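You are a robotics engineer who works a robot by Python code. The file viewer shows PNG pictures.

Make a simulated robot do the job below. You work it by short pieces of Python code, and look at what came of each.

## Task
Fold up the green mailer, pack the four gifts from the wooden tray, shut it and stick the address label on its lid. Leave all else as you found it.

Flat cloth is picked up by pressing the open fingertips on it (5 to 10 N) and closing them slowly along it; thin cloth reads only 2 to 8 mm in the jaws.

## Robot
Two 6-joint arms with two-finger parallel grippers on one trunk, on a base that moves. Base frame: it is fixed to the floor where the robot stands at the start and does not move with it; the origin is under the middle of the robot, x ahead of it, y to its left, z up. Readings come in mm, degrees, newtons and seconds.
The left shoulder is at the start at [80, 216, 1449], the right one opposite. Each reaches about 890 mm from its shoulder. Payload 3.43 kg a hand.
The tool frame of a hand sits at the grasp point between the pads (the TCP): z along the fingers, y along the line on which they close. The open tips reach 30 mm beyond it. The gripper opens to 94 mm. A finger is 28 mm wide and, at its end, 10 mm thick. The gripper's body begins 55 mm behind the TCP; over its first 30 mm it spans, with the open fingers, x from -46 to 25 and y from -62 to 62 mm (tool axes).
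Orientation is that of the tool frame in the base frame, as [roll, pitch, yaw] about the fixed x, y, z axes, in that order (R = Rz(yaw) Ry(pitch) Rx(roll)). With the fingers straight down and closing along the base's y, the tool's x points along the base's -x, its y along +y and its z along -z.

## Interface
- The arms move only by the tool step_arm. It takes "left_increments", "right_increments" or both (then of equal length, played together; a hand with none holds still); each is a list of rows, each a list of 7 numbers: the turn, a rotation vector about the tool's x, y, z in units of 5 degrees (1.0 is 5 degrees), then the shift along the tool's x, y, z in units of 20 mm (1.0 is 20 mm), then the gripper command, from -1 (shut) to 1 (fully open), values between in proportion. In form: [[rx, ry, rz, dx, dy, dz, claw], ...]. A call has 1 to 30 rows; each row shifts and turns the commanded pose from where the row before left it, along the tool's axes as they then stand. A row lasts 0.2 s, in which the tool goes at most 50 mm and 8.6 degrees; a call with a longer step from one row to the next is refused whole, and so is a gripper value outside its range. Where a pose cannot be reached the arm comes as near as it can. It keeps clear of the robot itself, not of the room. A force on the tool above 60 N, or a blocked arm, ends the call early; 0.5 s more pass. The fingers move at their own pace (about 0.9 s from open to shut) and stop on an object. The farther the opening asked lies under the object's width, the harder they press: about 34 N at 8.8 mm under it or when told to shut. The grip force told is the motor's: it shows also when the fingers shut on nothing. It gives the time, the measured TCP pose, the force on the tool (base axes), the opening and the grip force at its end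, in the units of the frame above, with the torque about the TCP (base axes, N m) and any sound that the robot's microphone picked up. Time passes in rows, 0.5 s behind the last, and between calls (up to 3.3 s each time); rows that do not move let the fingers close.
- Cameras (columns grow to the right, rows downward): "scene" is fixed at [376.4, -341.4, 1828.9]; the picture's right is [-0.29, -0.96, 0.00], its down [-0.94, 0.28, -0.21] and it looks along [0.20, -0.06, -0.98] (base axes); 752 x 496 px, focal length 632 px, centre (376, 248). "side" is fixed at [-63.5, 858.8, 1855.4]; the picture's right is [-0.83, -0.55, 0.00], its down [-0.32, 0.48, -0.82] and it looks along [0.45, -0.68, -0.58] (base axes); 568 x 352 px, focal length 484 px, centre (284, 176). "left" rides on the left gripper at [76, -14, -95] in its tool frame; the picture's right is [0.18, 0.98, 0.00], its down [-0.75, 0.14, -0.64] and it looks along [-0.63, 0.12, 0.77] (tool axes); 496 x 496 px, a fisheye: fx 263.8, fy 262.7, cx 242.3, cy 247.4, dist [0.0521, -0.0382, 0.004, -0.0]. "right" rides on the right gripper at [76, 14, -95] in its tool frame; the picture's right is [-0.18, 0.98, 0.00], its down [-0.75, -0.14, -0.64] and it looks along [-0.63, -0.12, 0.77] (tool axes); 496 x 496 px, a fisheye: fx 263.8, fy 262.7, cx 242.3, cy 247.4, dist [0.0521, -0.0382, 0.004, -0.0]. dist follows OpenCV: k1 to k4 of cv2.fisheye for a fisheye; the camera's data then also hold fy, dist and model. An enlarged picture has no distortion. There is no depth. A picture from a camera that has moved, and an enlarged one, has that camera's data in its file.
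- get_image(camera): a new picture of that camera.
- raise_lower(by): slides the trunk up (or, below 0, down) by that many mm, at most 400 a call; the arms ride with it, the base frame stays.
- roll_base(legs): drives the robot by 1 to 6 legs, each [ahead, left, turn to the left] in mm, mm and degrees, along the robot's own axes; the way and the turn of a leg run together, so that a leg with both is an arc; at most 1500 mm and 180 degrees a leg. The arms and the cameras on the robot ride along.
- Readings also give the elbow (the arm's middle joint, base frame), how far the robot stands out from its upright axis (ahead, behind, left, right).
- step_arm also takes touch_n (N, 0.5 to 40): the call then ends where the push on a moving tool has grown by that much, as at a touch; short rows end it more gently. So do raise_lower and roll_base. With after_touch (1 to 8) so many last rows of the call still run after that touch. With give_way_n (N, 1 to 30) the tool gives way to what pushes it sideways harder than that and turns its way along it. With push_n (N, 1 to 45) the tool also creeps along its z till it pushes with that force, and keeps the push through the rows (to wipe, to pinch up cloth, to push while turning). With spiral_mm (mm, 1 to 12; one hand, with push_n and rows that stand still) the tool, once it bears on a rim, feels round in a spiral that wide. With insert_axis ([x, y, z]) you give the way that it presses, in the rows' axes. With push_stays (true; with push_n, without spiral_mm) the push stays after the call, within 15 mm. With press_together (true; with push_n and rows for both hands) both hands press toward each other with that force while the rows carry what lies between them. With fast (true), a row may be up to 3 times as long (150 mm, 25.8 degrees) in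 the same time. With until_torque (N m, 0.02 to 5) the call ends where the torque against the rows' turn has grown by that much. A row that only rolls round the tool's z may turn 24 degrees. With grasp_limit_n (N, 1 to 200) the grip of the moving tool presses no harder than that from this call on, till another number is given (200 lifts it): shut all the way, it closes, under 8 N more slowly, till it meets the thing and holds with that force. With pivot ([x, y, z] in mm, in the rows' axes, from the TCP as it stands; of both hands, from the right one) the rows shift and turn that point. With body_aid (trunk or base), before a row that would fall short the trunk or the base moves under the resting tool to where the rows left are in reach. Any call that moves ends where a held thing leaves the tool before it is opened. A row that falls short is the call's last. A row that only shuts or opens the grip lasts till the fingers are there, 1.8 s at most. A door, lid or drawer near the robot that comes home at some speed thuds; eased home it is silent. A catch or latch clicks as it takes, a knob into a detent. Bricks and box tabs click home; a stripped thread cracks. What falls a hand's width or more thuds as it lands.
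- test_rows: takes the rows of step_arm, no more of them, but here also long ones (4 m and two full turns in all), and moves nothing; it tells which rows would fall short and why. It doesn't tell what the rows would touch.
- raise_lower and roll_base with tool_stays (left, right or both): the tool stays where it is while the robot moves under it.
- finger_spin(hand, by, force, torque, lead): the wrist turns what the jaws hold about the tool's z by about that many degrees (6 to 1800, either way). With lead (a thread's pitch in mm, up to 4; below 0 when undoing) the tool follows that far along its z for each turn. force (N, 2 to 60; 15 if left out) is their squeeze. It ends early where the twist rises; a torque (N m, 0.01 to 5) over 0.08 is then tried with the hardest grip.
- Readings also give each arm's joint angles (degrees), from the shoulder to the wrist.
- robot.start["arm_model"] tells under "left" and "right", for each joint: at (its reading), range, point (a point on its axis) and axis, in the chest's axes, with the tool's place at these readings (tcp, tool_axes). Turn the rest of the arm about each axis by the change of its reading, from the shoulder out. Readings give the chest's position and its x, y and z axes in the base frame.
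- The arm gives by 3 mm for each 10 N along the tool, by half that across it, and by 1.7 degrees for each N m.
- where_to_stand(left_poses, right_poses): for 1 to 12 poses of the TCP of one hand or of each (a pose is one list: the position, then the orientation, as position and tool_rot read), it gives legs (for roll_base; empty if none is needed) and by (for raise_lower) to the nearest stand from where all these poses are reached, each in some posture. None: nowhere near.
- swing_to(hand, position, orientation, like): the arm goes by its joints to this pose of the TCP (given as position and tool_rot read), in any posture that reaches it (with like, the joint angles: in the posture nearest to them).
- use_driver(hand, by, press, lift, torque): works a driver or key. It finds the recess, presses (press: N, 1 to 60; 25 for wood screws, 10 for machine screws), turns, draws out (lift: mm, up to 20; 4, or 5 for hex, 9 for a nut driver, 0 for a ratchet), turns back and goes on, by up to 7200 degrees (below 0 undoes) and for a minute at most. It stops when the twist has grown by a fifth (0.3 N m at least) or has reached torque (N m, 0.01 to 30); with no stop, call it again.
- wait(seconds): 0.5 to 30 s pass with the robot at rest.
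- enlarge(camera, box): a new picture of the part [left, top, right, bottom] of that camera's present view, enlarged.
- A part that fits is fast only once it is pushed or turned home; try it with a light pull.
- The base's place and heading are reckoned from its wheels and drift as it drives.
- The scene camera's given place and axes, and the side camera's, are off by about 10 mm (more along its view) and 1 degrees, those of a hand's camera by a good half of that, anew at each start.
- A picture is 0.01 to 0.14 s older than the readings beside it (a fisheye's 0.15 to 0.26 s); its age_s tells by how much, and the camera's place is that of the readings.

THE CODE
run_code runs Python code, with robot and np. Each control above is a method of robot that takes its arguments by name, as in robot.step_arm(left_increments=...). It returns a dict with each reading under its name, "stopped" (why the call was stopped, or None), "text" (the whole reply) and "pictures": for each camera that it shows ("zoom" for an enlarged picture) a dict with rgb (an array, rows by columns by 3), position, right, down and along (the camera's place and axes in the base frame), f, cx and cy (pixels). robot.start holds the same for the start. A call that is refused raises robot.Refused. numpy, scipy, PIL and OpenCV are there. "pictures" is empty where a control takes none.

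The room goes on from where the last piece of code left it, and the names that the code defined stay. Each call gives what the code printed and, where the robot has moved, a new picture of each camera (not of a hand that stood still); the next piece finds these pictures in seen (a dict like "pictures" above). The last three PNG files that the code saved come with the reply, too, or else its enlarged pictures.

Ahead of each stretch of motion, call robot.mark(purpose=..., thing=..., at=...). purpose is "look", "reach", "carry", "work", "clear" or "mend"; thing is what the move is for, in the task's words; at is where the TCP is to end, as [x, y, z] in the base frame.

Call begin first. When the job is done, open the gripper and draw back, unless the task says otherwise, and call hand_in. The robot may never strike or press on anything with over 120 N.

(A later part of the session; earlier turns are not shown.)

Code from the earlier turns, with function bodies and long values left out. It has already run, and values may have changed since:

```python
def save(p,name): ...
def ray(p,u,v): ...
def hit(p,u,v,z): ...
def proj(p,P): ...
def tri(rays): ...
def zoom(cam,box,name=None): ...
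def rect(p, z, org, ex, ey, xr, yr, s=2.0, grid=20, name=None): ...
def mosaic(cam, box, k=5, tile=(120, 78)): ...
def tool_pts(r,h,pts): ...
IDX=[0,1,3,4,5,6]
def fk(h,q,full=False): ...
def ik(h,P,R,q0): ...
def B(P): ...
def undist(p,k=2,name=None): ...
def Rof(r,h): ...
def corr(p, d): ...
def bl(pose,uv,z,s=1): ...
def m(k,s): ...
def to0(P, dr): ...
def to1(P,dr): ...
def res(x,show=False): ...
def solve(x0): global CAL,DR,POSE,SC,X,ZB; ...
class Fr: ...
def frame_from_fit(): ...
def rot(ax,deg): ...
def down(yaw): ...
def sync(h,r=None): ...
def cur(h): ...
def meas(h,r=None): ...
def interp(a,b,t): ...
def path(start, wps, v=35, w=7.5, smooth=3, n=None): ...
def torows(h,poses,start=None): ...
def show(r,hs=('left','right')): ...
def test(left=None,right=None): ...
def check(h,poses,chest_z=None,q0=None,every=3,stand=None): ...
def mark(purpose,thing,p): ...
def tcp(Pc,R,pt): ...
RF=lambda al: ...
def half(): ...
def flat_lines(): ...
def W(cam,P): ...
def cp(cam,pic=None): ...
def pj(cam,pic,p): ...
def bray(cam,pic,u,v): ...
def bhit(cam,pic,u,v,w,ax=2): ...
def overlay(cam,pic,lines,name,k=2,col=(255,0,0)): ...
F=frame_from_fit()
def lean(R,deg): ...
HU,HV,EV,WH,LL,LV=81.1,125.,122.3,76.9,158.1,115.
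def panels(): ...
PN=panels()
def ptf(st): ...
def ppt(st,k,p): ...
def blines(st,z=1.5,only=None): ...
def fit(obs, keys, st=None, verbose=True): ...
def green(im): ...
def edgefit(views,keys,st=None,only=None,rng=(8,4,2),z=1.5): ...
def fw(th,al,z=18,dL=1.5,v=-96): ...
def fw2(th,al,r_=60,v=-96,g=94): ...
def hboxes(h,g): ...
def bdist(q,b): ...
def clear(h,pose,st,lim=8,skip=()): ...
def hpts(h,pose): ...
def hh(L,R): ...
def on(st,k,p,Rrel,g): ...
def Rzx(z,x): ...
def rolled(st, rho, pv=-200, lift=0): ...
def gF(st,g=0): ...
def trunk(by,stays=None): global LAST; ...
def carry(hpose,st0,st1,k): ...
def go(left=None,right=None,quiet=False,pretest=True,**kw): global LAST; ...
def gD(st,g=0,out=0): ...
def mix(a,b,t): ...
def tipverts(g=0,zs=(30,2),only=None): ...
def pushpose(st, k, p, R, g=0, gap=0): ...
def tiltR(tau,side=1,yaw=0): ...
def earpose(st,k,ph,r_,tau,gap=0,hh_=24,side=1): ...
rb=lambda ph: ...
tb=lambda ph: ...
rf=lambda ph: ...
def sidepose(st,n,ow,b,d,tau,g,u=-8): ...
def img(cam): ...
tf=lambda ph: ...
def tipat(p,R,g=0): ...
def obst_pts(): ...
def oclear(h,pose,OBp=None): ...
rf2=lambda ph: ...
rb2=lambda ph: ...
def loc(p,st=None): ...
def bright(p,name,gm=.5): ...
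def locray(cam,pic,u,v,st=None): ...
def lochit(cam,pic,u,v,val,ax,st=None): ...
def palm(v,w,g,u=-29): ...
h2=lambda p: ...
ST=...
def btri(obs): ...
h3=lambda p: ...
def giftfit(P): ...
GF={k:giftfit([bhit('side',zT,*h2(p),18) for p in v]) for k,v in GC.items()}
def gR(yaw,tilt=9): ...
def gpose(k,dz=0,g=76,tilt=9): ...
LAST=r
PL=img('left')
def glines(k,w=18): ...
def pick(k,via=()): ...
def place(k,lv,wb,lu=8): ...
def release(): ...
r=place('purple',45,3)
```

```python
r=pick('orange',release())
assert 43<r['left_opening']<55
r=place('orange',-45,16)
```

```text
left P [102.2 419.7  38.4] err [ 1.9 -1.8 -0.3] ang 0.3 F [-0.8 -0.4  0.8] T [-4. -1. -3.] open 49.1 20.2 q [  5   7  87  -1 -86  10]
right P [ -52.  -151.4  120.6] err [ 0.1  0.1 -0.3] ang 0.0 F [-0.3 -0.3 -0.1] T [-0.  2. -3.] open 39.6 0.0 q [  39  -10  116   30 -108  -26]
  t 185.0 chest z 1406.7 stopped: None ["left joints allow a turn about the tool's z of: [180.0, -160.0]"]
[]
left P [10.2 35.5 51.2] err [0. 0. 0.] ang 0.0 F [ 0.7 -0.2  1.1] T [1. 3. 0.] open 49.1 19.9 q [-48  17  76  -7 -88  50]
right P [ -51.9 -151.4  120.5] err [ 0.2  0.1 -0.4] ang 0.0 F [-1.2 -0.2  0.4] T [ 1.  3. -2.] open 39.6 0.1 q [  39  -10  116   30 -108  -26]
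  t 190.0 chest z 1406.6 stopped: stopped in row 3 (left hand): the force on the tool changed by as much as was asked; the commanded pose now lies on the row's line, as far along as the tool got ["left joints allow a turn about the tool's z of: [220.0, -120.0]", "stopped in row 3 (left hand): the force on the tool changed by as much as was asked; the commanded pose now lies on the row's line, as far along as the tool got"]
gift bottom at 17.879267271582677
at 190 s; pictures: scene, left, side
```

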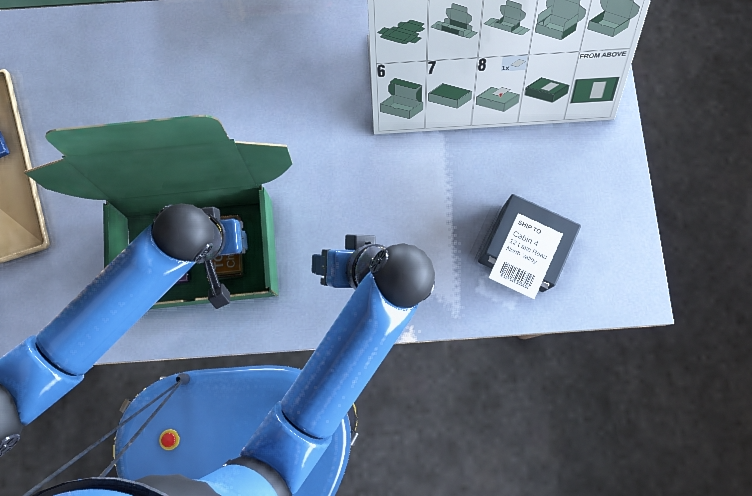

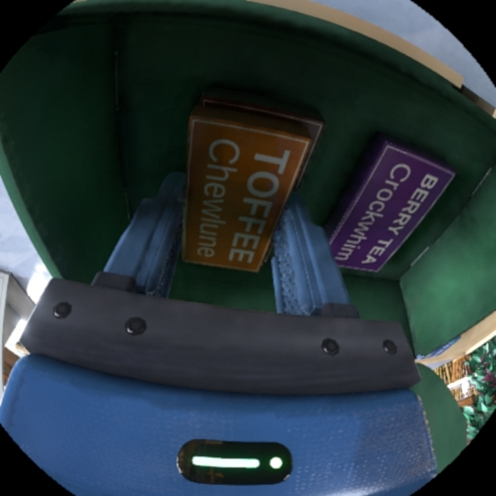

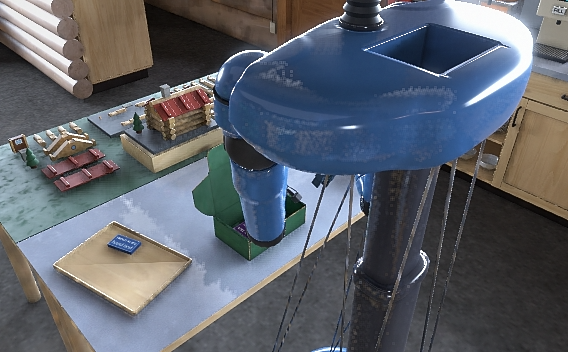

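```python
r=pick('blue',release())
assert 45<r['left_opening']<57
r=place('blue',45,16)
```

```text
left P [232.8 451.   39.7] err [1.4 0.4 1. ] ang 0.4 F [ 0.4 -0.   0.3] T [2. 2. 1.] open 50.6 17.3 q [  7  32  50  -3 -74  17]
right P [ -51.8 -151.4  120.5] err [ 0.3  0.2 -0.4] ang 0.0 F [-0.   0.1  0.2] T [-2.  1. -3.] open 39.6 0.1 q [  39  -10  116   30 -108  -26]
  t 197.4 chest z 1406.7 stopped: None ["left joints allow a turn about the tool's z of: [190.0, -150.0]"]
[]
left P [  5.5 134.8  50.6] err [0. 0. 0.] ang 0.0 F [ 0.7 -0.2  0. ] T [4. 5. 0.] open 50.6 17.1 q [-39   5  92  -6 -90  40]
right P [ -51.9 -151.5  120.5] err [ 0.1  0.  -0.4] ang 0.0 F [ 0.7  0.1 -0.3] T [0. 3. 1.] open 39.6 0.0 q [  39  -10  116   30 -108  -26]
  t 202.6 chest z 1406.6 stopped: stopped in row 4 (left hand): the force on the tool changed by as much as was asked; the commanded pose now lies on the row's line, as far along as the tool got ["left joints allow a turn about the tool's z of: [210.0, -130.0]", "stopped in row 4 (left hand): the force on the tool changed by as much as was asked; the commanded pose now lies on the row's line, as far along as the tool got"]
gift bottom at 17.27926727158266
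at 203 s; pictures: scene, left, side
```

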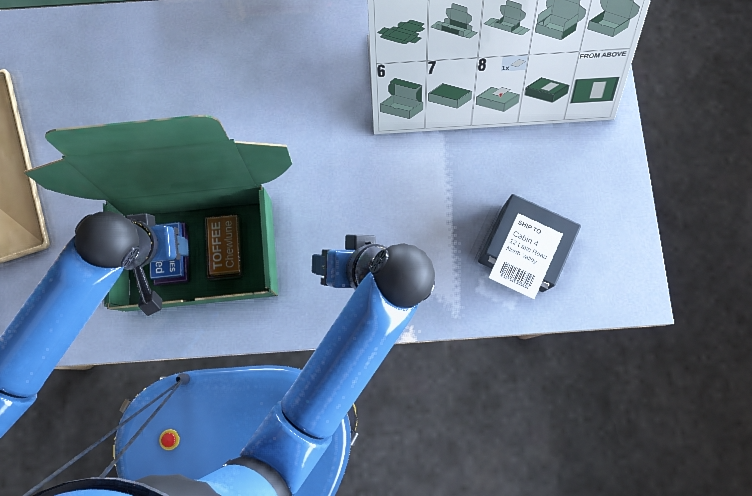

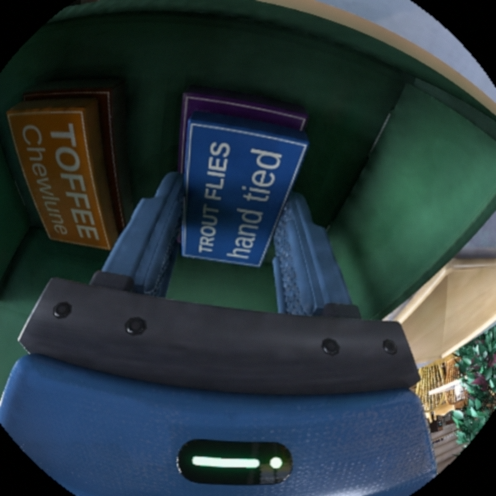

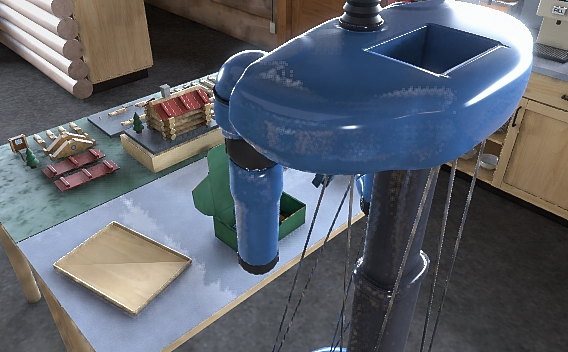

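```python
zs=zoom('scene',[10,90,320,330])
ST=edgefit([('scene',zs)],['lid'],dict(ST,bw=86,lid=-3,owL=90),only=['tuck','dfR','dfL','lid'],z=0)
def RD(s,be):
    b=np.radians(be); return Rzx([-np.sin(b),-s*np.cos(b),0],[np.cos(b),-s*np.sin(b),0])
def gDf(st,n,g=0,out=0,be=45,a=100,b=44):
    s=1 if n=='L' else -1; R=RD(s,be); return on(st,'df'+n,np.array([158+a,s*(LV+b),0])-out*R[:,2],R,g)
def gTk(st,g=0,out=0):
    R=RD(-1,20); return on(st,'tuck',np.array([316.1+42,-80,0])-out*R[:,2],R,g)
TK=[dict(ST,tuck=t) for t in (0,20,40,60,80,100)]
for s in TK: print('tuck',s['tuck'],clear('right',gTk(s,7),s,skip=[('tuck','fF')]),clear('left',gDf(s,'L',7),s,skip=[('dfL','fF')]),hh(gDf(s,'L'),gTk(s)))
DF=[dict(ST,tuck=64,dfL=d,dfR=d) for d in (0,20,40,60,80,96)]+[dict(ST,tuck=64,dfL=96,dfR=96,bw=bw,lid=l) for bw,l in((89,8),(91,18),(91,28),(91,38))]
for s in DF: print(s['dfL'],round(s['lid']),clear('right',gDf(s,'R',7),s,skip=[('dfR','fF')]),hh(gDf(s,'L'),gDf(s,'R')))
stand=(-100,-79)
print('L');check('left',[gDf(ST,'L',30,70)]+[gDf(s,'L') for s in DF],chest_z=1450,stand=stand,every=1,q0=np.array([10,30,60,40,-100,100.]))
print('R');check('right',[gTk(ST,30,70)]+[gTk(s) for s in TK]+[gDf(ST,'R',30,70)]+[gDf(s,'R') for s in DF],chest_z=1450,stand=stand,every=1,q0=np.array([10,30,60,40,-100,100.]))
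```

```text
{'lid': -0.83} n 119 med 1.06
tuck 0 [] [] 197
tuck 20 [] [] 197
tuck 40 [] [] 198
tuck 60 [] [] 197
tuck 80 [] [] 191
tuck 100 [] [] 185
0 -1 [] 256
20 -1 [] 247
40 -1 [] 237
60 -1 [] 216
80 -1 [] 162
96 -1 [] 98
96 8 [] 98
96 18 [] 98
96 28 [] 98
96 38 [] 98
L
0 [ 95. 297. 227.] q [  15.   33.   64.   45. -108.   89.] e 0 elbow [-206.  359.  368.] wrist [103. 442. 372.]
1 [ 93. 247. 178.] q [ 10.  31.  59.  44. -99.  88.] e 0 elbow [-213.  338.  360.] wrist [100. 392. 322.]
2 [ 78. 244. 179.] q [ 10.  19.  79.  43. -91. 108.] e 0 elbow [-279.  325.  319.] wrist [ 36. 379. 328.]
3 [ 65. 236. 180.] q [  6.   9.  94.  35. -80. 128.] e 0 elbow [-335.  310.  298.] wrist [-19. 344. 333.]
4 [ 56. 224. 181.] q [ -1.   3. 102.  20. -69. 153.] e 0 elbow [-376.  299.  290.] wrist [-60. 292. 336.]
5 [ 51. 209. 182.] q [ -7.   0. 105.   7. -64. 172.] e 26 elbow [-391.  295.  288.] wrist [-77. 257. 334.]
6 [ 51. 197. 182.] q [ -5.  -1. 104.   8. -61. 172.] e 82 elbow [-397.  297.  287.] wrist [-81. 266. 326.]
7 [ 27. 196. 172.] q [ -6.  -9. 105.  11. -41. 172.] e 77 elbow [-452.  302.  287.] wrist [-134.  269.  282.]
8 [  6. 195. 159.] q [ -8. -15. 101.  14. -19. 172.] e 70 elbow [-487.  308.  291.] wrist [-176.  265.  232.]
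9 [ -7. 195. 145.] q [-29. -13.  94. 105.  35.  86.] e 0 elbow [-471.  323.  289.] wrist [-203.  173.  201.]
10 [-17. 195. 129.] q [-31. -13.  84.  76.  39. 117.] e 0 elbow [-466.  322.  288.] wrist [-220.  172.  150.]
R
0 [114. -57. 301.] q [  12.   37.   57.   70. -106.   94.] e 0 elbow [-186. -183.  384.] wrist [ 126. -250.  371.]
1 [109.   8. 278.] q [  5.  34.  58.  70. -99.  94.] e 0 elbow [-195. -154.  372.] wrist [ 122. -184.  348.]
2 [ 95.   8. 276.] q [  6.  27.  70.  71. -95.  79.] e 0 elbow [-235. -152.  343.] wrist [  83. -185.  344.]
3 [ 82.   8. 270.] q [  6.  20.  77.  73. -89.  61.] e 0 elbow [-270. -150.  324.] wrist [  48. -186.  327.]
4 [ 72.   7. 260.] q [  7.  16.  79.  78. -83.  39.] e 0 elbow [-297. -148.  312.] wrist [  20. -187.  300.]
5 [ 65.   7. 247.] q [  7.  14.  76.  85. -80.  14.] e 0 elbow [-310. -147.  307.] wrist [   4. -188.  264.]
6 [ 64.   7. 232.] q [  7.  14.  67.  93. -80. -14.] e 0 elbow [-305. -148.  308.] wrist [   1. -188.  226.]
7 [ 110. -120.  227.] q [  13.   38.   55.   44. -107.   85.] e 0 elbow [-184. -190.  388.] wrist [ 127. -265.  372.]
8 [104. -71. 178.] q [  9.  36.  51.  44. -98.  83.] e 0 elbow [-190. -168.  378.] wrist [ 121. -215.  322.]
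9 [ 89. -69. 179.] q [  9.  22.  74.  43. -92. 104.] e 0 elbow [-260. -157.  329.] wrist [  56. -206.  328.]
10 [ 75. -61. 180.] q [  6.  12.  90.  37. -81. 125.] e 0 elbow [-318. -143.  304.] wrist [  -2. -175.  333.]
11 [ 65. -50. 181.] q [ -1.   5. 100.  23. -70. 149.] e 0 elbow [-362. -130.  292.] wrist [ -45. -126.  336.]
12 [ 59. -36. 182.] q [ -8.   2. 103.   7. -65. 172.] e 15 elbow [-381. -125.  289.] wrist [-68. -81. 336.]
13 [ 59. -24. 182.] q [ -7.   1. 103.   8. -62. 172.] e 71 elbow [-386. -126.  289.] wrist [-71. -89. 328.]
14 [ 34. -25. 172.] q [ -7.  -8. 104.  11. -42. 172.] e 65 elbow [-442. -133.  286.] wrist [-125.  -94.  285.]
15 [ 13. -25. 159.] q [ -9. -14. 101.  13. -21. 172.] e 58 elbow [-479. -139.  289.] wrist [-167.  -92.  235.]
16 [  0. -26. 145.] q [-11. -15.  93.  14.  -1. 172.] e 52 elbow [-489. -143.  291.] wrist [-192.  -85.  188.]
17 [-10. -26. 129.] q [-28. -13.  84.  70.  32. 120.] e 0 elbow [-469. -152.  289.] wrist [-214.  -18.  151.]
at 203 s; pictures: 374_zoom.png
```

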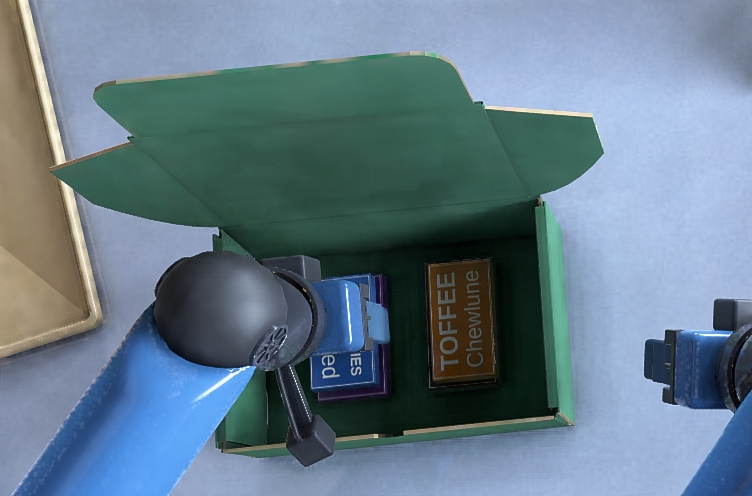

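```python
for k in ['base','fw','bw','lid','tuck']: print(k,PN[k])
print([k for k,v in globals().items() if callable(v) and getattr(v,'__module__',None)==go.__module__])
ps=img('scene'); pd=img('side'); pr=img('right')
save(ps,'s.png'); save(pd,'d.png'); save(pr,'r.png')
print({k:v for k,v in LAST.items() if k not in('pictures','text')})
```

```text
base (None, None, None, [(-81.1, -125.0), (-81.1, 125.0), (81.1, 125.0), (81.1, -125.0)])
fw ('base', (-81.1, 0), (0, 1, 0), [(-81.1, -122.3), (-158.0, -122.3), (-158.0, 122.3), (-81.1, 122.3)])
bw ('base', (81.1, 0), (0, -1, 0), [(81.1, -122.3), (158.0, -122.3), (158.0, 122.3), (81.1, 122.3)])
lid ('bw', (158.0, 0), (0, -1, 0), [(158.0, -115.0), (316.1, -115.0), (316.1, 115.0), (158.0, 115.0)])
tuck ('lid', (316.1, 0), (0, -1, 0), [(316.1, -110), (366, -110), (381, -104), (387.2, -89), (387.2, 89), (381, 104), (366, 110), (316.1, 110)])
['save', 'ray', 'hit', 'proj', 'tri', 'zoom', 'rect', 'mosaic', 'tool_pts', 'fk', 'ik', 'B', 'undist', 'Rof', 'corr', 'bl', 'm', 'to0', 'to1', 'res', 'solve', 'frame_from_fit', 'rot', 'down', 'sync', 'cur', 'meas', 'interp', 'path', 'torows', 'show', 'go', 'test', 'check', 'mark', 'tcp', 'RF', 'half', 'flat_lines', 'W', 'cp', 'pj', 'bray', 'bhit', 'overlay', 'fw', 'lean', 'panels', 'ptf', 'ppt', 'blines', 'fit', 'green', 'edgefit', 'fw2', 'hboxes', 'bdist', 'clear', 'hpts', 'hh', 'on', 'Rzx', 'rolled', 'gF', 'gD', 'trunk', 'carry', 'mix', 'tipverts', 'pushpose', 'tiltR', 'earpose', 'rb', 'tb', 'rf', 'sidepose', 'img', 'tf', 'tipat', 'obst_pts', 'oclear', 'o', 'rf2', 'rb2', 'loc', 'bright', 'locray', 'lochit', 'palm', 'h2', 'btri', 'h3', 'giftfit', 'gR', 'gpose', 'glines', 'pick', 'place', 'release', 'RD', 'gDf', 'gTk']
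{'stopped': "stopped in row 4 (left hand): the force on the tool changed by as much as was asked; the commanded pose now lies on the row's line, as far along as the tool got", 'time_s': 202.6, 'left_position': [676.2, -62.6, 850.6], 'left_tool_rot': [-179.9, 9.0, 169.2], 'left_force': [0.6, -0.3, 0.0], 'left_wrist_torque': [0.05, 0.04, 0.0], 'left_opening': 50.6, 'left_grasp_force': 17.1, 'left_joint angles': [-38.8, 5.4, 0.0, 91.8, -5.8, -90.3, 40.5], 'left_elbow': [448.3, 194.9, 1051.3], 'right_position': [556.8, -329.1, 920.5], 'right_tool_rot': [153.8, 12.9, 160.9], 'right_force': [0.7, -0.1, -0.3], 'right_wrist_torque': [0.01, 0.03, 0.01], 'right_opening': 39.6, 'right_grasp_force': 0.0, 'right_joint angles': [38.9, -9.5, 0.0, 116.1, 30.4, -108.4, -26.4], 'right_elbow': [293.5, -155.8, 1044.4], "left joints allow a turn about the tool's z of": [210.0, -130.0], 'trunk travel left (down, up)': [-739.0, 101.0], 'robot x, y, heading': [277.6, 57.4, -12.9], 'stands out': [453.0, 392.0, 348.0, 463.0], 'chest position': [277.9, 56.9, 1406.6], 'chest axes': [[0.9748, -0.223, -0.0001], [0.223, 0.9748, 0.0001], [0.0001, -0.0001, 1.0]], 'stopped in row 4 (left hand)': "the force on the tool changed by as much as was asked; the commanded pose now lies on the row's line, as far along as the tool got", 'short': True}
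at 203 s; pictures: s.png, d.png, r.png
```

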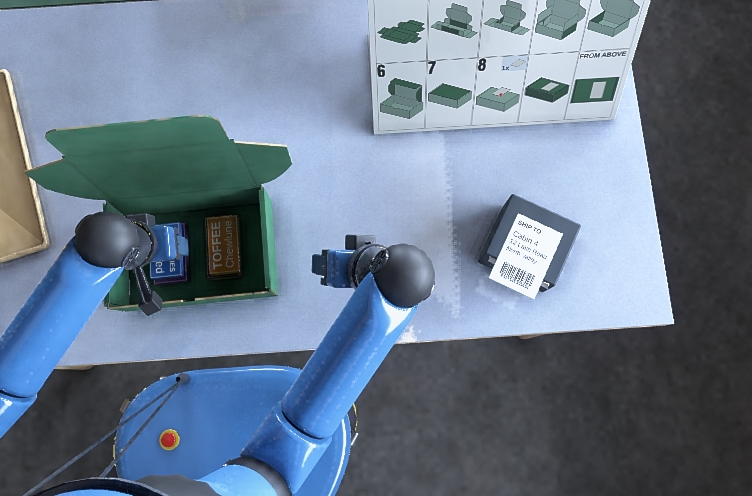

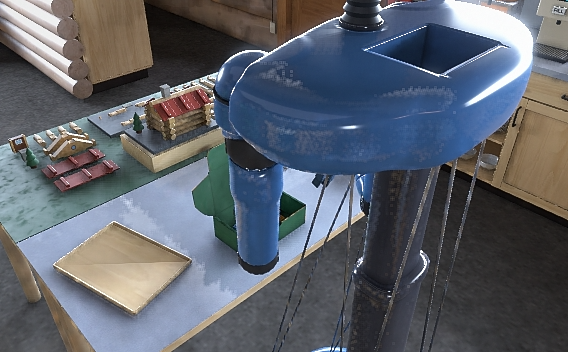

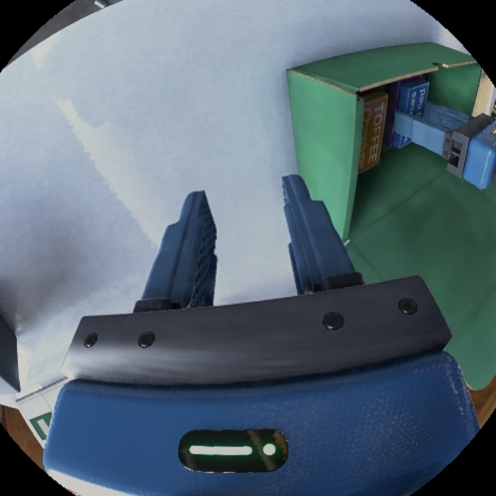

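```python
z1=zoom('scene',[372,55,482,130],'z1.png'); z2=zoom('scene',[470,45,630,130],'z2.png'); z3=zoom('scene',[10,100,310,330],'z3.png')
print(robot.start['arm_model']['left'])
```

```text
{'at': [-33.77, 25.02, 0.0, 87.92, 0.0, -112.94, 33.77], 'range': [[-107.0, 107.0], [-66.0, 124.0], [0.0, 0.0], [2.0, 147.0], [-164.0, 164.0], [-115.0, 115.0], [-172.0, 172.0]], 'point': [[79.7, 215.8, 102.1], [79.7, 215.8, 0.2], [118.0, 190.2, -98.3], [235.1, 111.9, -312.5], [324.9, 51.9, -307.0], [490.2, -58.6, -222.8], [490.2, -58.6, -292.8]], 'axis': [[-0.0002, 0.0001, 1.0], [-0.5558, -0.8313, 0.0], [0.0, 0.0, 0.0], [-0.5558, -0.8313, 0.0], [-0.7655, 0.5118, -0.39], [-0.5558, -0.8313, -0.0001], [-0.0003, 0.0001, 1.0]], 'slides': [False, False, False, False, False, False, False], 'tcp': [490.2, -58.7, -427.8], 'tool_axes': [[-1.0, 0.0, -0.0003], [0.0, 1.0, -0.0001], [0.0003, -0.0001, -1.0]]}
at 203 s; pictures: z1.png, z2.png, z3.png
```

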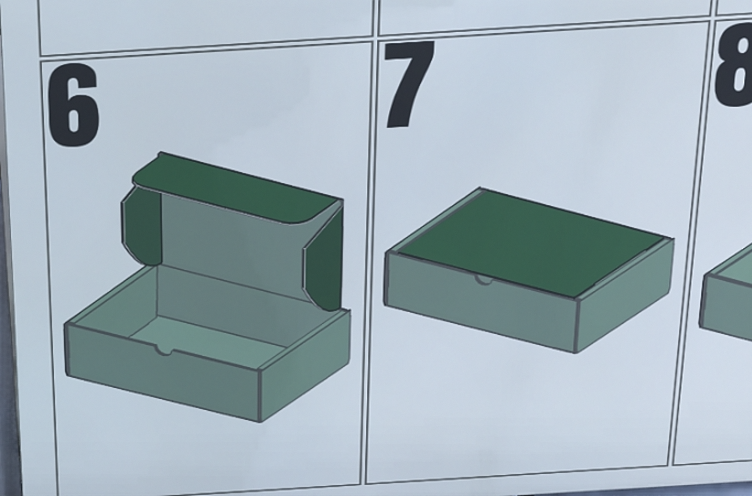

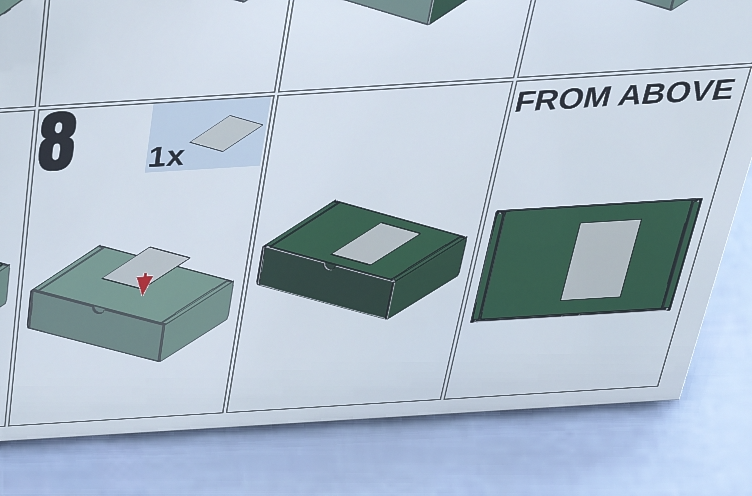

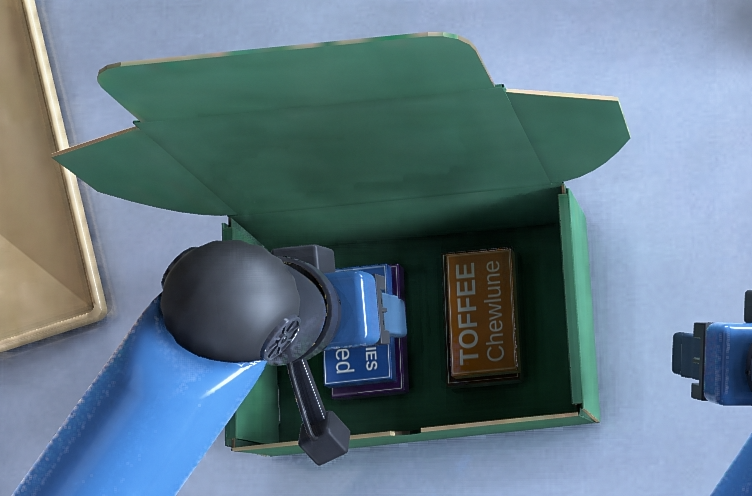

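```python
z3=zoom('scene',[10,100,310,330]); zd=zoom('side',[170,120,330,270]); pr=img('right')
S1=edgefit([('scene',z3),('side',zd),('right',pr)],['u','v','yaw','fw','bw','lid','tuck','dfL','dfR'],ST,only=['lid','tuck','dfL','dfR','fw','owR','owL','base'])
overlay('scene',z3,blines(S1),'o1.png',k=2); overlay('side',zd,blines(S1),'o2.png',k=2); overlay('right',pr,blines(S1),'o3.png',k=2)
```

```text
{'u': 3.0, 'v': 84.41, 'yaw': 2.1, 'fw': 86.57, 'bw': 83.82, 'lid': 1.52, 'tuck': -0.68, 'dfL': 2.45, 'dfR': 2.72} n 538 med 0.62
at 203 s; pictures: o1.png, o2.png, o3.png
```

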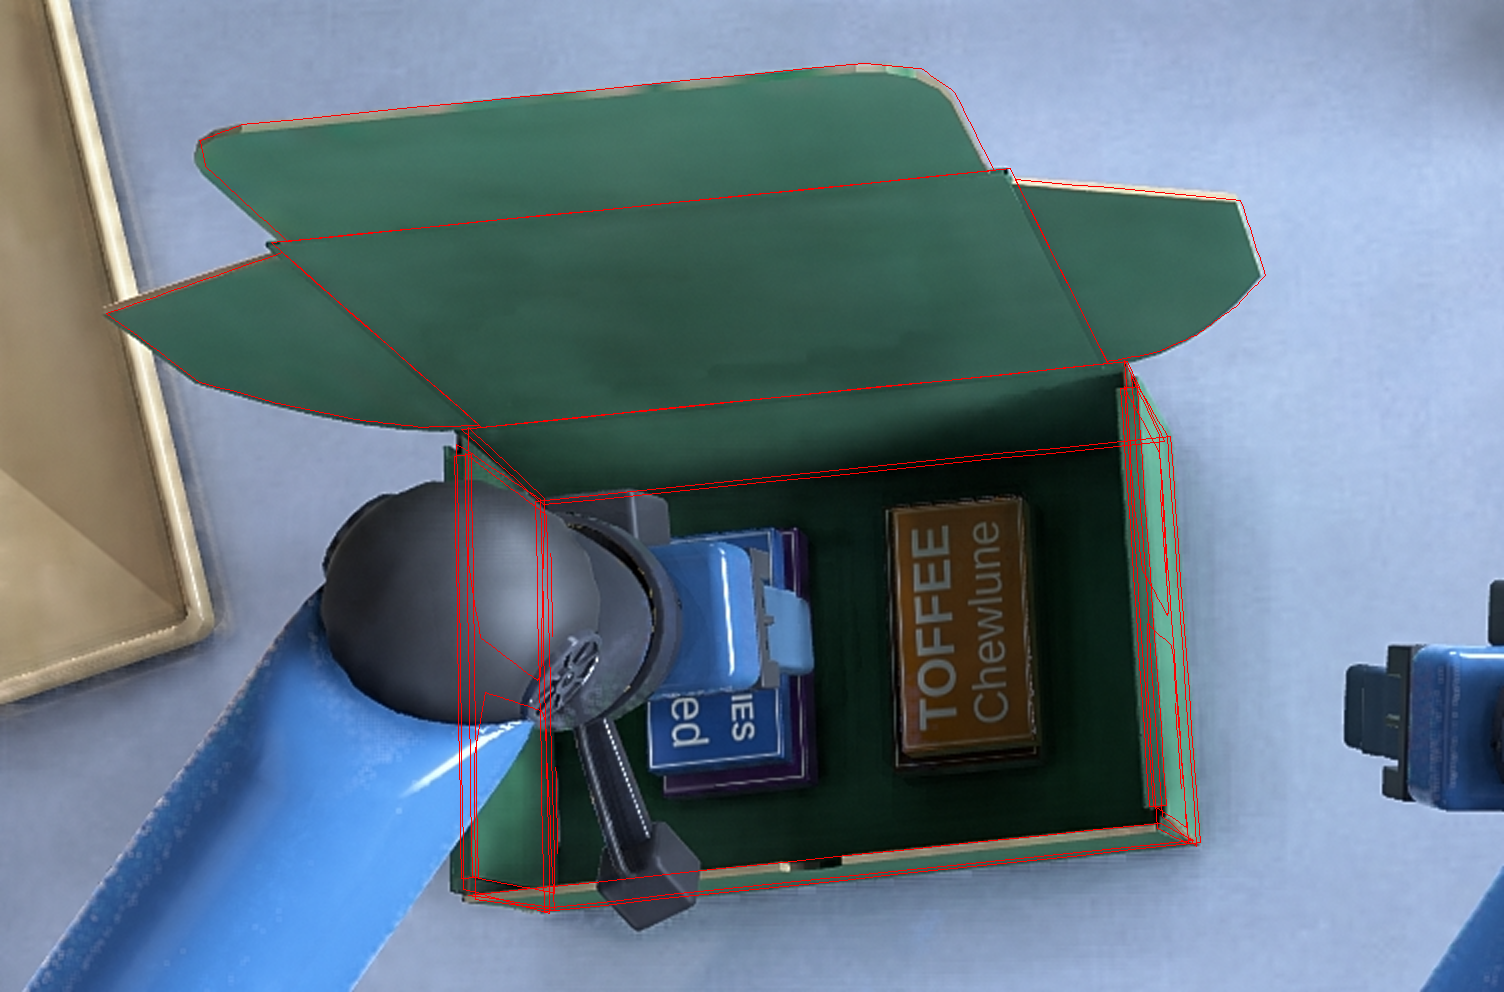

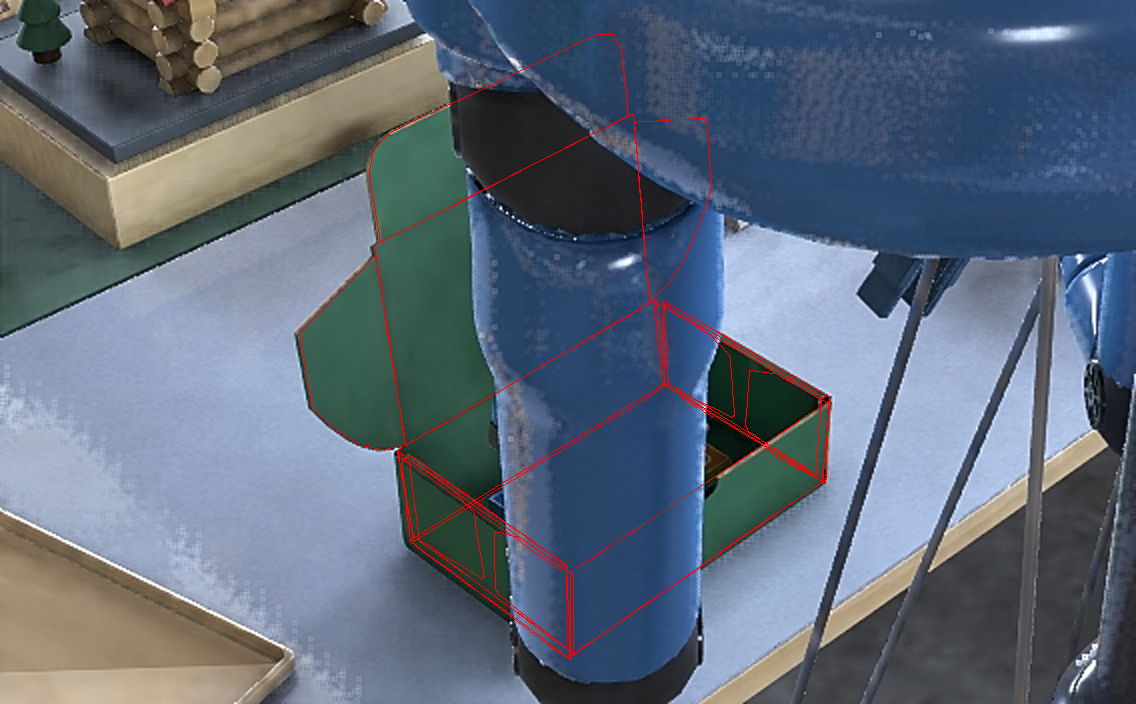

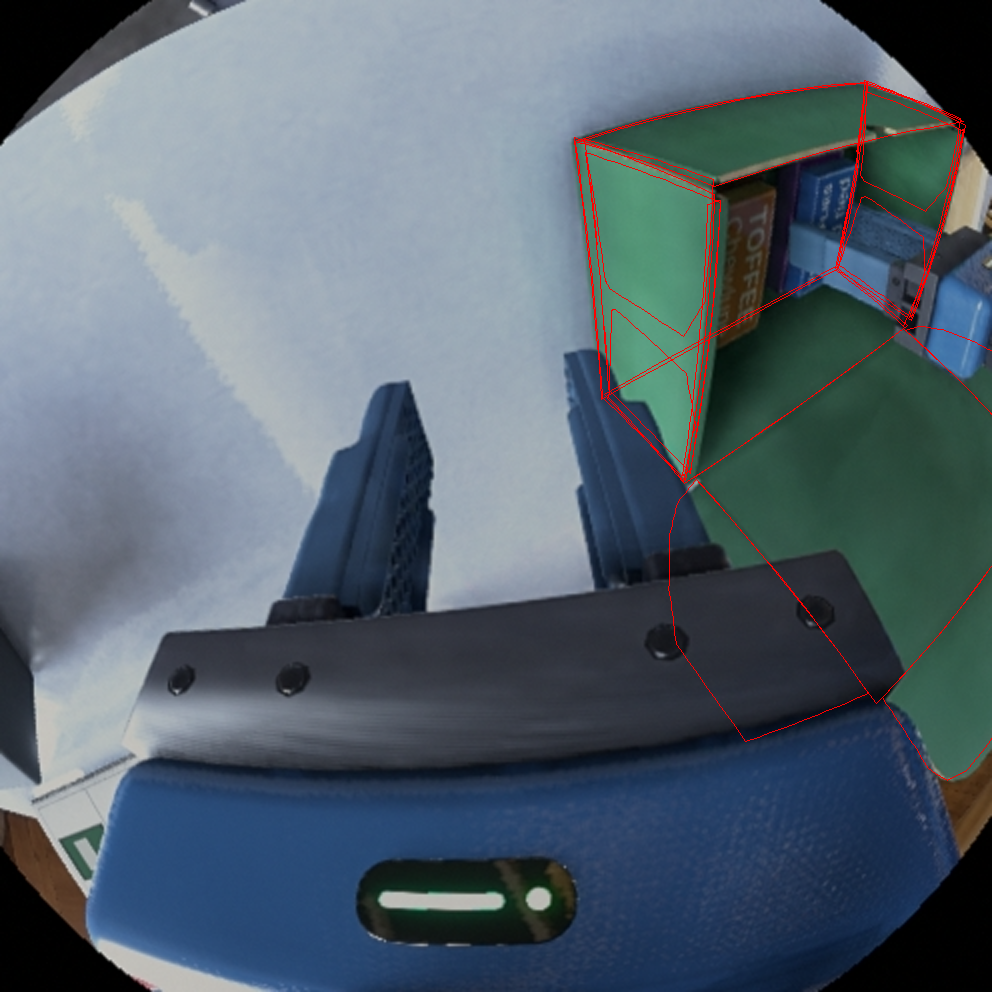

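```python
ST.update(S1)
Z180=rot('w',180)
def gD2(st,n,g=0,out=0,be=45,a=90,b=52):
    s=1 if n=='L' else -1; R=RD(s,be)@Z180; return on(st,'df'+n,np.array([158+a,s*(LV+b),0])-out*R[:,2],R,g)
def dfstates(st,psi=40,phi=95,n1=12,n2=6):
    a=dict(st); b=dict(st,dfL=phi,dfR=phi); c=dict(b,bw=90,lid=psi)
    return [mix(a,b,t) for t in np.linspace(0,1,n1+1)]+[mix(b,c,t) for t in np.linspace(0,1,n2+1)[1:]]
def ikpath(h,poses,chest_z,stand,q0):
    cp=np.array(LAST['chest position'],float); cM=np.array(LAST['chest axes']).T; cp[2]=chest_z; cp=cp+F.M@np.array([stand[0],stand[1],0.])
    Q=[];E=[];q=np.array(q0,float);Wr=[]
    for p in poses:
        q,e=ik(h,cM.T@(F.P(p[0])-cp),cM.T@F.R(p[1]),q); Q.append(q);E.append(e); _,_,pp=fk(h,q,True); Wr.append([F.iP(cp+cM@pp[2]),F.iP(cp+cM@pp[4])])
    return np.array(Q),np.array(E),np.array(Wr)
print(F.iP(LAST['chest position']))
st=dict(ST,tuck=64)
qL=np.array(LAST['left_joint angles'])[IDX]; qR=np.array(LAST['right_joint angles'])[IDX]
for be in(45,55):
  SS=dfstates(st)
  for s in SS[8::2]: print(be,round(s['dfL']),round(s['lid']),clear('left',gD2(s,'L',7,be=be),s,skip=[('dfL','fF')]))
  for cz in(1407,1450):
    Q,E,Wr=ikpath('left',[gD2(s,'L',be=be) for s in SS],cz,(-100,-79),qL)
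    print('be',be,'cz',cz,'emax %.0f'%E.max(),'step',np.round(np.abs(np.diff(Q,axis=0)).max(0)))
    for i in range(0,len(Q),3): print('  ',np.round(Q[i]),np.round(Wr[i,0]),np.round(Wr[i,1]))
```

```text
[-409.3  163.2  606.6]
45 64 2 []
45 80 2 []
45 95 2 []
45 95 14 []
45 95 27 []
45 95 40 []
be 45 cz 1407 emax 0 step [ 4.  5.  8. 22. 10. 23.]
   [  11.   30.   68.   45. -103.  -86.] [-222.  339.  310.] [ 92. 400. 313.]
   [ 10.  16.  89.  42. -93. -64.] [-295.  323.  269.] [ 16. 378. 319.]
   [  4.   6. 104.  29. -80. -39.] [-355.  305.  251.] [-45. 328. 324.]
   [ -7.   1. 111.   7. -72.  -8.] [-388.  295.  245.] [-81. 258. 327.]
   [-19.   3. 109. -18. -75.  25.] [-379.  282.  247.] [-88. 179. 328.]
   [-26. -11. 108. -41. -46.  49.] [-461.  315.  245.] [-173.  176.  243.]
   [ -31.  -15.   90. -101.  -37.  110.] [-476.  328.  247.] [-221.  174.  132.]
be 45 cz 1450 emax 0 step [ 4.  5.  9. 23. 10. 24.]
   [ 11.  30.  59.  44. -97. -92.] [-220.  340.  355.] [ 92. 400. 313.]
   [ 10.  15.  83.  42. -87. -69.] [-299.  323.  311.] [ 16. 378. 319.]
   [  4.   5.  98.  30. -74. -43.] [-362.  305.  292.] [-45. 328. 324.]
   [ -7.  -1. 104.   8. -64.  -9.] [-396.  296.  287.] [-81. 258. 327.]
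   [-19.   1. 102. -19. -68.  28.] [-387.  285.  289.] [-88. 179. 328.]
   [-26. -11. 100. -47. -40.  57.] [-458.  314.  287.] [-173.  176.  243.]
   [ -31.  -11.   79. -110.  -39.  123.] [-460.  318.  288.] [-221.  174.  132.]
55 64 2 []
55 80 2 ['tuck/rear 4']
55 95 2 ['tuck/rear -3']
55 95 14 ['tuck/rear -3']
55 95 27 ['tuck/rear -3']
55 95 40 ['tuck/rear -3']
be 55 cz 1407 emax 0 step [ 3.  6.  7. 21. 10. 22.]
   [   8.   30.   72.   36. -105.  -84.] [-220.  329.  310.] [ 96. 372. 336.]
   [  7.  18.  90.  32. -98. -60.] [-280.  317.  275.] [ 31. 354. 341.]
   [  2.  10. 103.  22. -89. -35.] [-329.  302.  257.] [-22. 311. 345.]
   [ -7.   6. 108.   6. -84.  -7.] [-355.  290.  251.] [-53. 250. 348.]
   [-17.   7. 107. -13. -86.  22.] [-349.  275.  253.] [-59. 183. 349.]
   [-24.  -9. 111. -28. -57.  37.] [-446.  307.  243.] [-155.  179.  273.]
   [-30. -16.  98. -75. -35.  86.] [-483.  331.  248.] [-215.  177.  167.]
be 55 cz 1450 emax 0 step [ 3.  6.  7. 24. 10. 24.]
   [  8.  30.  64.  35. -99. -88.] [-220.  329.  353.] [ 96. 372. 336.]
   [  7.  17.  84.  32. -92. -64.] [-286.  317.  316.] [ 31. 354. 341.]
   [  2.   9.  97.  22. -83. -38.] [-338.  302.  298.] [-22. 311. 345.]
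   [ -7.   4. 102.   6. -77.  -8.] [-365.  291.  292.] [-53. 250. 348.]
   [-17.   6. 101. -13. -79.  24.] [-359.  278.  293.] [-59. 183. 349.]
   [-24.  -9. 103. -31. -50.  42.] [-447.  308.  286.] [-155.  179.  273.]
   [-30. -13.  88. -86. -34.  99.] [-471.  324.  289.] [-215.  177.  167.]
at 203 s; pictures: none, as the robot has not moved
```

```python
def straddle(st,dl,dt,side,cam,v0=20,gap=0):
    # finger A's tip on the lid's outer face, finger B's on the tuck flap's; side: sideways tilt, wrist to +v
    A=ppt(st,'lid',[316.1-dl,v0,-1.5-gap]); B=ppt(st,'tuck',[316.1+dt,v0,-1.5-gap])
    g=np.linalg.norm(A-B); y=(A-B)/g; vv=rot('w',st['yaw'])[:,1]; z0=np.cross(vv,y); 
    if z0[2]>0: z0=-z0
    s=np.radians(side); z=z0*np.cos(s)-vv*np.sin(s); x=(vv*np.cos(s)+z0*np.sin(s))
    low=x*14*np.sign(side)
    R=Rzx(z,x*cam); return ((A+B)/2-low-30*z,R,g)
qRs=np.array(LAST['right_joint angles'])[IDX]
for stand in((0,0),(-100,-79)):
    Q,E,Wr=ikpath('right',[gTk(ST,34,85)],1407,stand,qRs); print('R pre',np.round(Q),E.round())
    Q,E,Wr=ikpath('left',[gD2(ST,'L',34,85)],1407,stand,qL); print('L pre',np.round(Q),E.round())
Q,E,Wr=ikpath('right',[gTk(dict(ST,tuck=t)) for t in range(0,101,20)]+[gD2(ST,'R',34,85)]+[gD2(s,'R') for s in dfstates(dict(ST,tuck=64))[::3]],1407,(-100,-79),qRs); print(np.round(Q),E.round())
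s40=dict(ST,dfL=92,dfR=95,bw=90,lid=40,tuck=66)
seq=[s40,dict(s40,lid=48,tuck=85),dict(s40,lid=56,tuck=105),dict(s40,lid=71,tuck=105)]
for cz in(1407,1480):
  for side in(0,25):
    for cam in(1,-1):
        P=[straddle(s,36,50,side,cam) for s in seq]
        Q,E,Wr=ikpath('left',P,cz,(-100,-79),[-20,10,100,0,-100,-60*cam+30])
        print(cz,side,cam,'e',E.round(),'g',[round(p[2]) for p in P],'q0',np.round(Q[0]),'q3',np.round(Q[-1]),'hh',hh(P[0],gD2(s40,'R',7)),clear('left',P[-1],seq[-1],skip=[('lid','f'),('tuck','f')]))
```

```text
R pre [[  25.   23.   88.   80. -115.  108.]] [31.]
L pre [[  11.   14.  102.   50. -115.  -71.]] [2.]
R pre [[  13.   39.   62.   73. -110.  101.]] [0.]
L pre [[  17.   33.   72.   47. -113.  -84.]] [0.]
[[   5.   35.   65.   71. -102.  101.]
 [   6.   28.   76.   72.  -97.   86.]
 [   6.   21.   83.   74.  -91.   68.]
 [   7.   16.   85.   77.  -85.   46.]
 [   7.   14.   83.   84.  -81.   21.]
 [   7.   13.   76.   92.  -80.   -6.]
 [  15.   38.   65.   46. -112.  -89.]
 [  10.   34.   61.   45. -103.  -90.]
 [   9.   19.   85.   42.  -94.  -67.]
 [   4.    9.  100.   31.  -81.  -43.]
 [  -6.    3.  109.   11.  -72.  -13.]
 [ -18.    3.  108.  -14.  -73.   20.]
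 [ -23.  -11.  107.  -34.  -41.   41.]
 [ -27.  -15.   90. -106.  -29.  114.]] [0. 0. 0. 0. 0. 0. 0. 0. 0. 0. 0. 0. 0. 0.]
1407 0 1 e [49.  0.  0.  0.] g [74, 66, 56, 56] q0 [ -23.   20.   96.    6. -115.  -61.] q3 [-44. -10. 110. -33. -69. -41.] hh 79 ['fw/f- -1']
1407 0 -1 e [49.  0.  0.  0.] g [74, 66, 56, 56] q0 [ -23.   20.   96.    6. -115.  119.] q3 [-44. -10. 110. -33. -69. 139.] hh 79 ['fw/f+ -1']
1407 25 1 e [10.  0.  0.  0.] g [74, 66, 56, 56] q0 [ -14.   18.  100.   31. -115.  -57.] q3 [-28. -17. 115.   4. -48. -72.] hh 77 ['fw/f- -1']
1407 25 -1 e [10.  0.  0.  0.] g [74, 66, 56, 56] q0 [ -14.   18.  100.   31. -115.  123.] q3 [-28. -17. 115.   4. -48. 108.] hh 77 ['fw/f+ -1']
1480 0 1 e [4. 0. 0. 0.] g [74, 66, 56, 56] q0 [ -24.   22.   84.    5. -115.  -62.] q3 [-44.  -9.  97. -37. -59. -33.] hh 79 ['fw/f- -1']
1480 0 -1 e [4. 0. 0. 0.] g [74, 66, 56, 56] q0 [ -24.   22.   84.    5. -115.  118.] q3 [-44.  -9.  97. -37. -59. 147.] hh 79 ['fw/f+ -1']
1480 25 1 e [0. 0. 0. 0.] g [74, 66, 56, 56] q0 [ -14.   16.   90.   28. -107.  -63.] q3 [-28. -16. 100.   5. -35. -73.] hh 77 ['fw/f- -1']
1480 25 -1 e [0. 0. 0. 0.] g [74, 66, 56, 56] q0 [ -14.   16.   90.   28. -107.  117.] q3 [-28. -16. 100.   5. -35. 107.] hh 77 ['fw/f+ -1']
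at 203 s; pictures: none, as the robot has not moved
```

```python
c=cur('left'); mark('clear','gift',c[0]+[0,0,80])
r=go([(c[0],c[1],72)]*2,grasp_limit_n=200)
if r['left_opening']>66:
    r=trunk(80)
    mark('reach','mailer lid flaps',cur('left')[0])
    r=robot.roll_base(legs=[[-100,-79,0]],tool_stays='both'); LAST=r; sync('left'); sync('right'); show(r); print(r['robot x, y, heading'],F.iP(r['chest position']))
```

```text
left P [  5.6 134.8  50.4] err [ 0.1  0.  -0.2] ang 0.0 F [-0.7 -1.2 -0.5] T [-2.  6.  1.] open 72.4 0.0 q [-39   5  92  -6 -90  40]
right P [ -51.8 -151.5  120.6] err [ 0.2  0.  -0.3] ang 0.0 F [0.3 0.1 0.1] T [1. 1. 0.] open 39.6 0.0 q [  39  -10  116   30 -108  -26]
  t 203.6 chest z 1406.7 stopped: None ["left joints allow a turn about the tool's z of: [210.0, -130.0]"]
left P [  6.5 133.7 130.4] err [0. 0. 0.] ang 0.0 F [0.6 0.2 0.3] T [1. 0. 1.] open 72.4 0.0 q [-39   6  92  -6 -90  40]
right P [ -54.2 -151.7  200. ] err [0. 0. 0.] ang 0.0 F [-0.6  0.6 -0.2] T [-2.  1.  1.] open 39.6 0.0 q [  39  -10  116   30 -108  -26]
  t 205.2 chest z 1487.2 stopped: None []
left P [  5.2 133.6 129.6] err [0. 0. 0.] ang 0.0 F [ 0.2 -0.2  0.6] T [ 3. -3.  5.] open 72.4 0.0 q [-22  13  82  -4 -87  24]
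right P [ -54.3 -151.4  199.4] err [0. 0. 0.] ang 0.0 F [-1.  -0.3 -0.4] T [1. 1. 2.] open 39.6 0.1 q [ 18  -1 108  28 -98  -8]
  t 208.2 chest z 1488.1 stopped: None []
[162.5, 0.6, -12.8] [-512.1   82.   688.1]
at 208 s; pictures: scene, right, left, side
```

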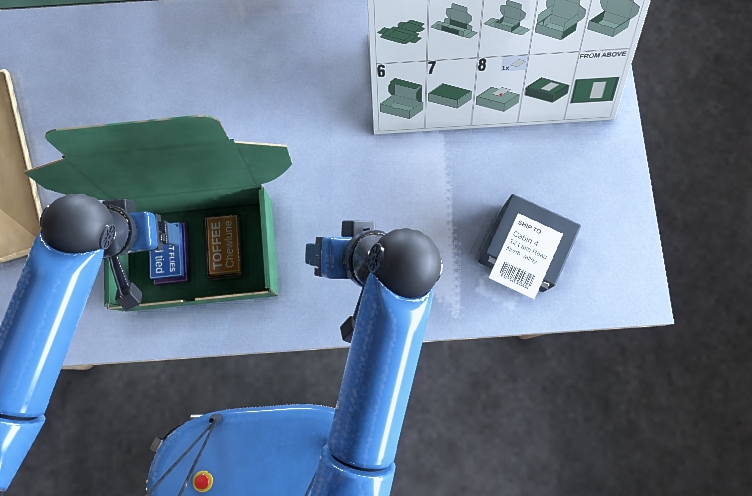

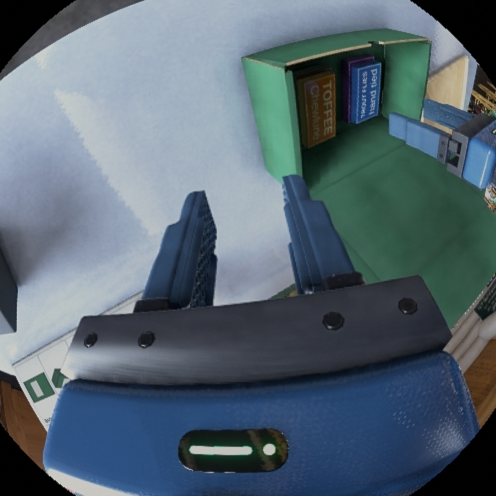

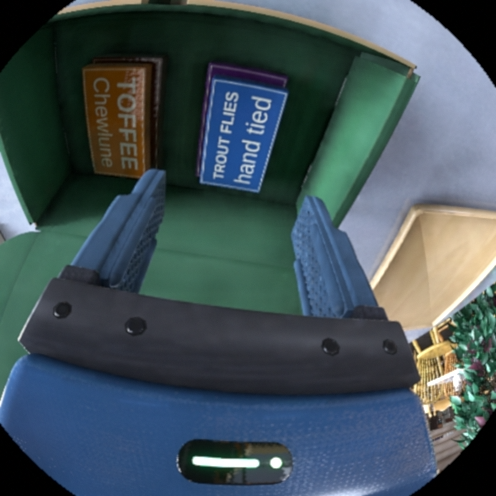

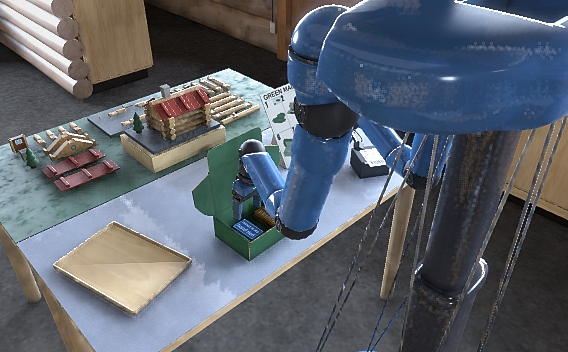

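```python
pl=img('left'); pr=img('right'); z3=zoom('scene',[10,100,310,330]); zd=zoom('side',[170,120,330,270])
ON=['lid','tuck','dfL','dfR','fw','owR','owL','base']
Sa=edgefit([('scene',z3),('side',zd)],['u','v','yaw','bw','lid'],ST,only=ON)
Sb=edgefit([('left',pl),('right',pr)],['u','v','yaw','w'],ST,only=ON)
overlay('left',pl,blines(ST),'o1.png',k=2); overlay('right',pr,blines(ST),'o2.png',k=2)
cl=cur('left'); cr=cur('right')
gl=gD2(ST,'L',36,85); gr=gTk(ST,36,85)
PL=path(cl,[(np.array([5,215,180.]),interp(cl,gl,.4)[1],55),(np.array([55,300,215.]),interp(cl,gl,.8)[1],40),gl],v=38,w=8)
PR=path(cr,[(np.array([20,-125,280.]),interp(cr,gr,.55)[1],36),(gr[0]+[-10,-12,0],interp(cr,gr,.93)[1],36),gr],v=38,w=8)
print(len(PL),len(PR),gl[0],gr[0])
for i,p in enumerate(PL): 
    c=clear('left',p,ST,lim=15)
    if c: print('L',i,c)
for i,p in enumerate(PR):
    c=clear('right',p,ST,lim=15)
    if c: print('R',i,c)
test(PL,PR)
```

```text
{'u': 2.89, 'v': 84.86, 'yaw': 2.29, 'bw': 83.39, 'lid': 2.0} n 414 med 0.64
{'u': 2.82, 'v': 80.77, 'yaw': 1.91, 'w': 2.07} n 253 med 0.46
14 16 [ 91.4 314.8 228. ] [117.6 -71.4 306.3]
L 8 ['dfL/f+ 12']
L 9 ['dfL/f+ 4']
L 10 ['dfL/f+ 7']
L 11 ['dfL/f+ 12']
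16 rows; right hand would fall short: row 7, 8, 9 (row 7: joint 5 at its end (1 is at the shoulder); short by 15.0 mm and 8.0 degrees; another posture of the arm reaches the last pose; with body_aid the robot looks for a place from which the rows are in reach)
at 208 s; pictures: scene, side, o1.png, o2.png
```

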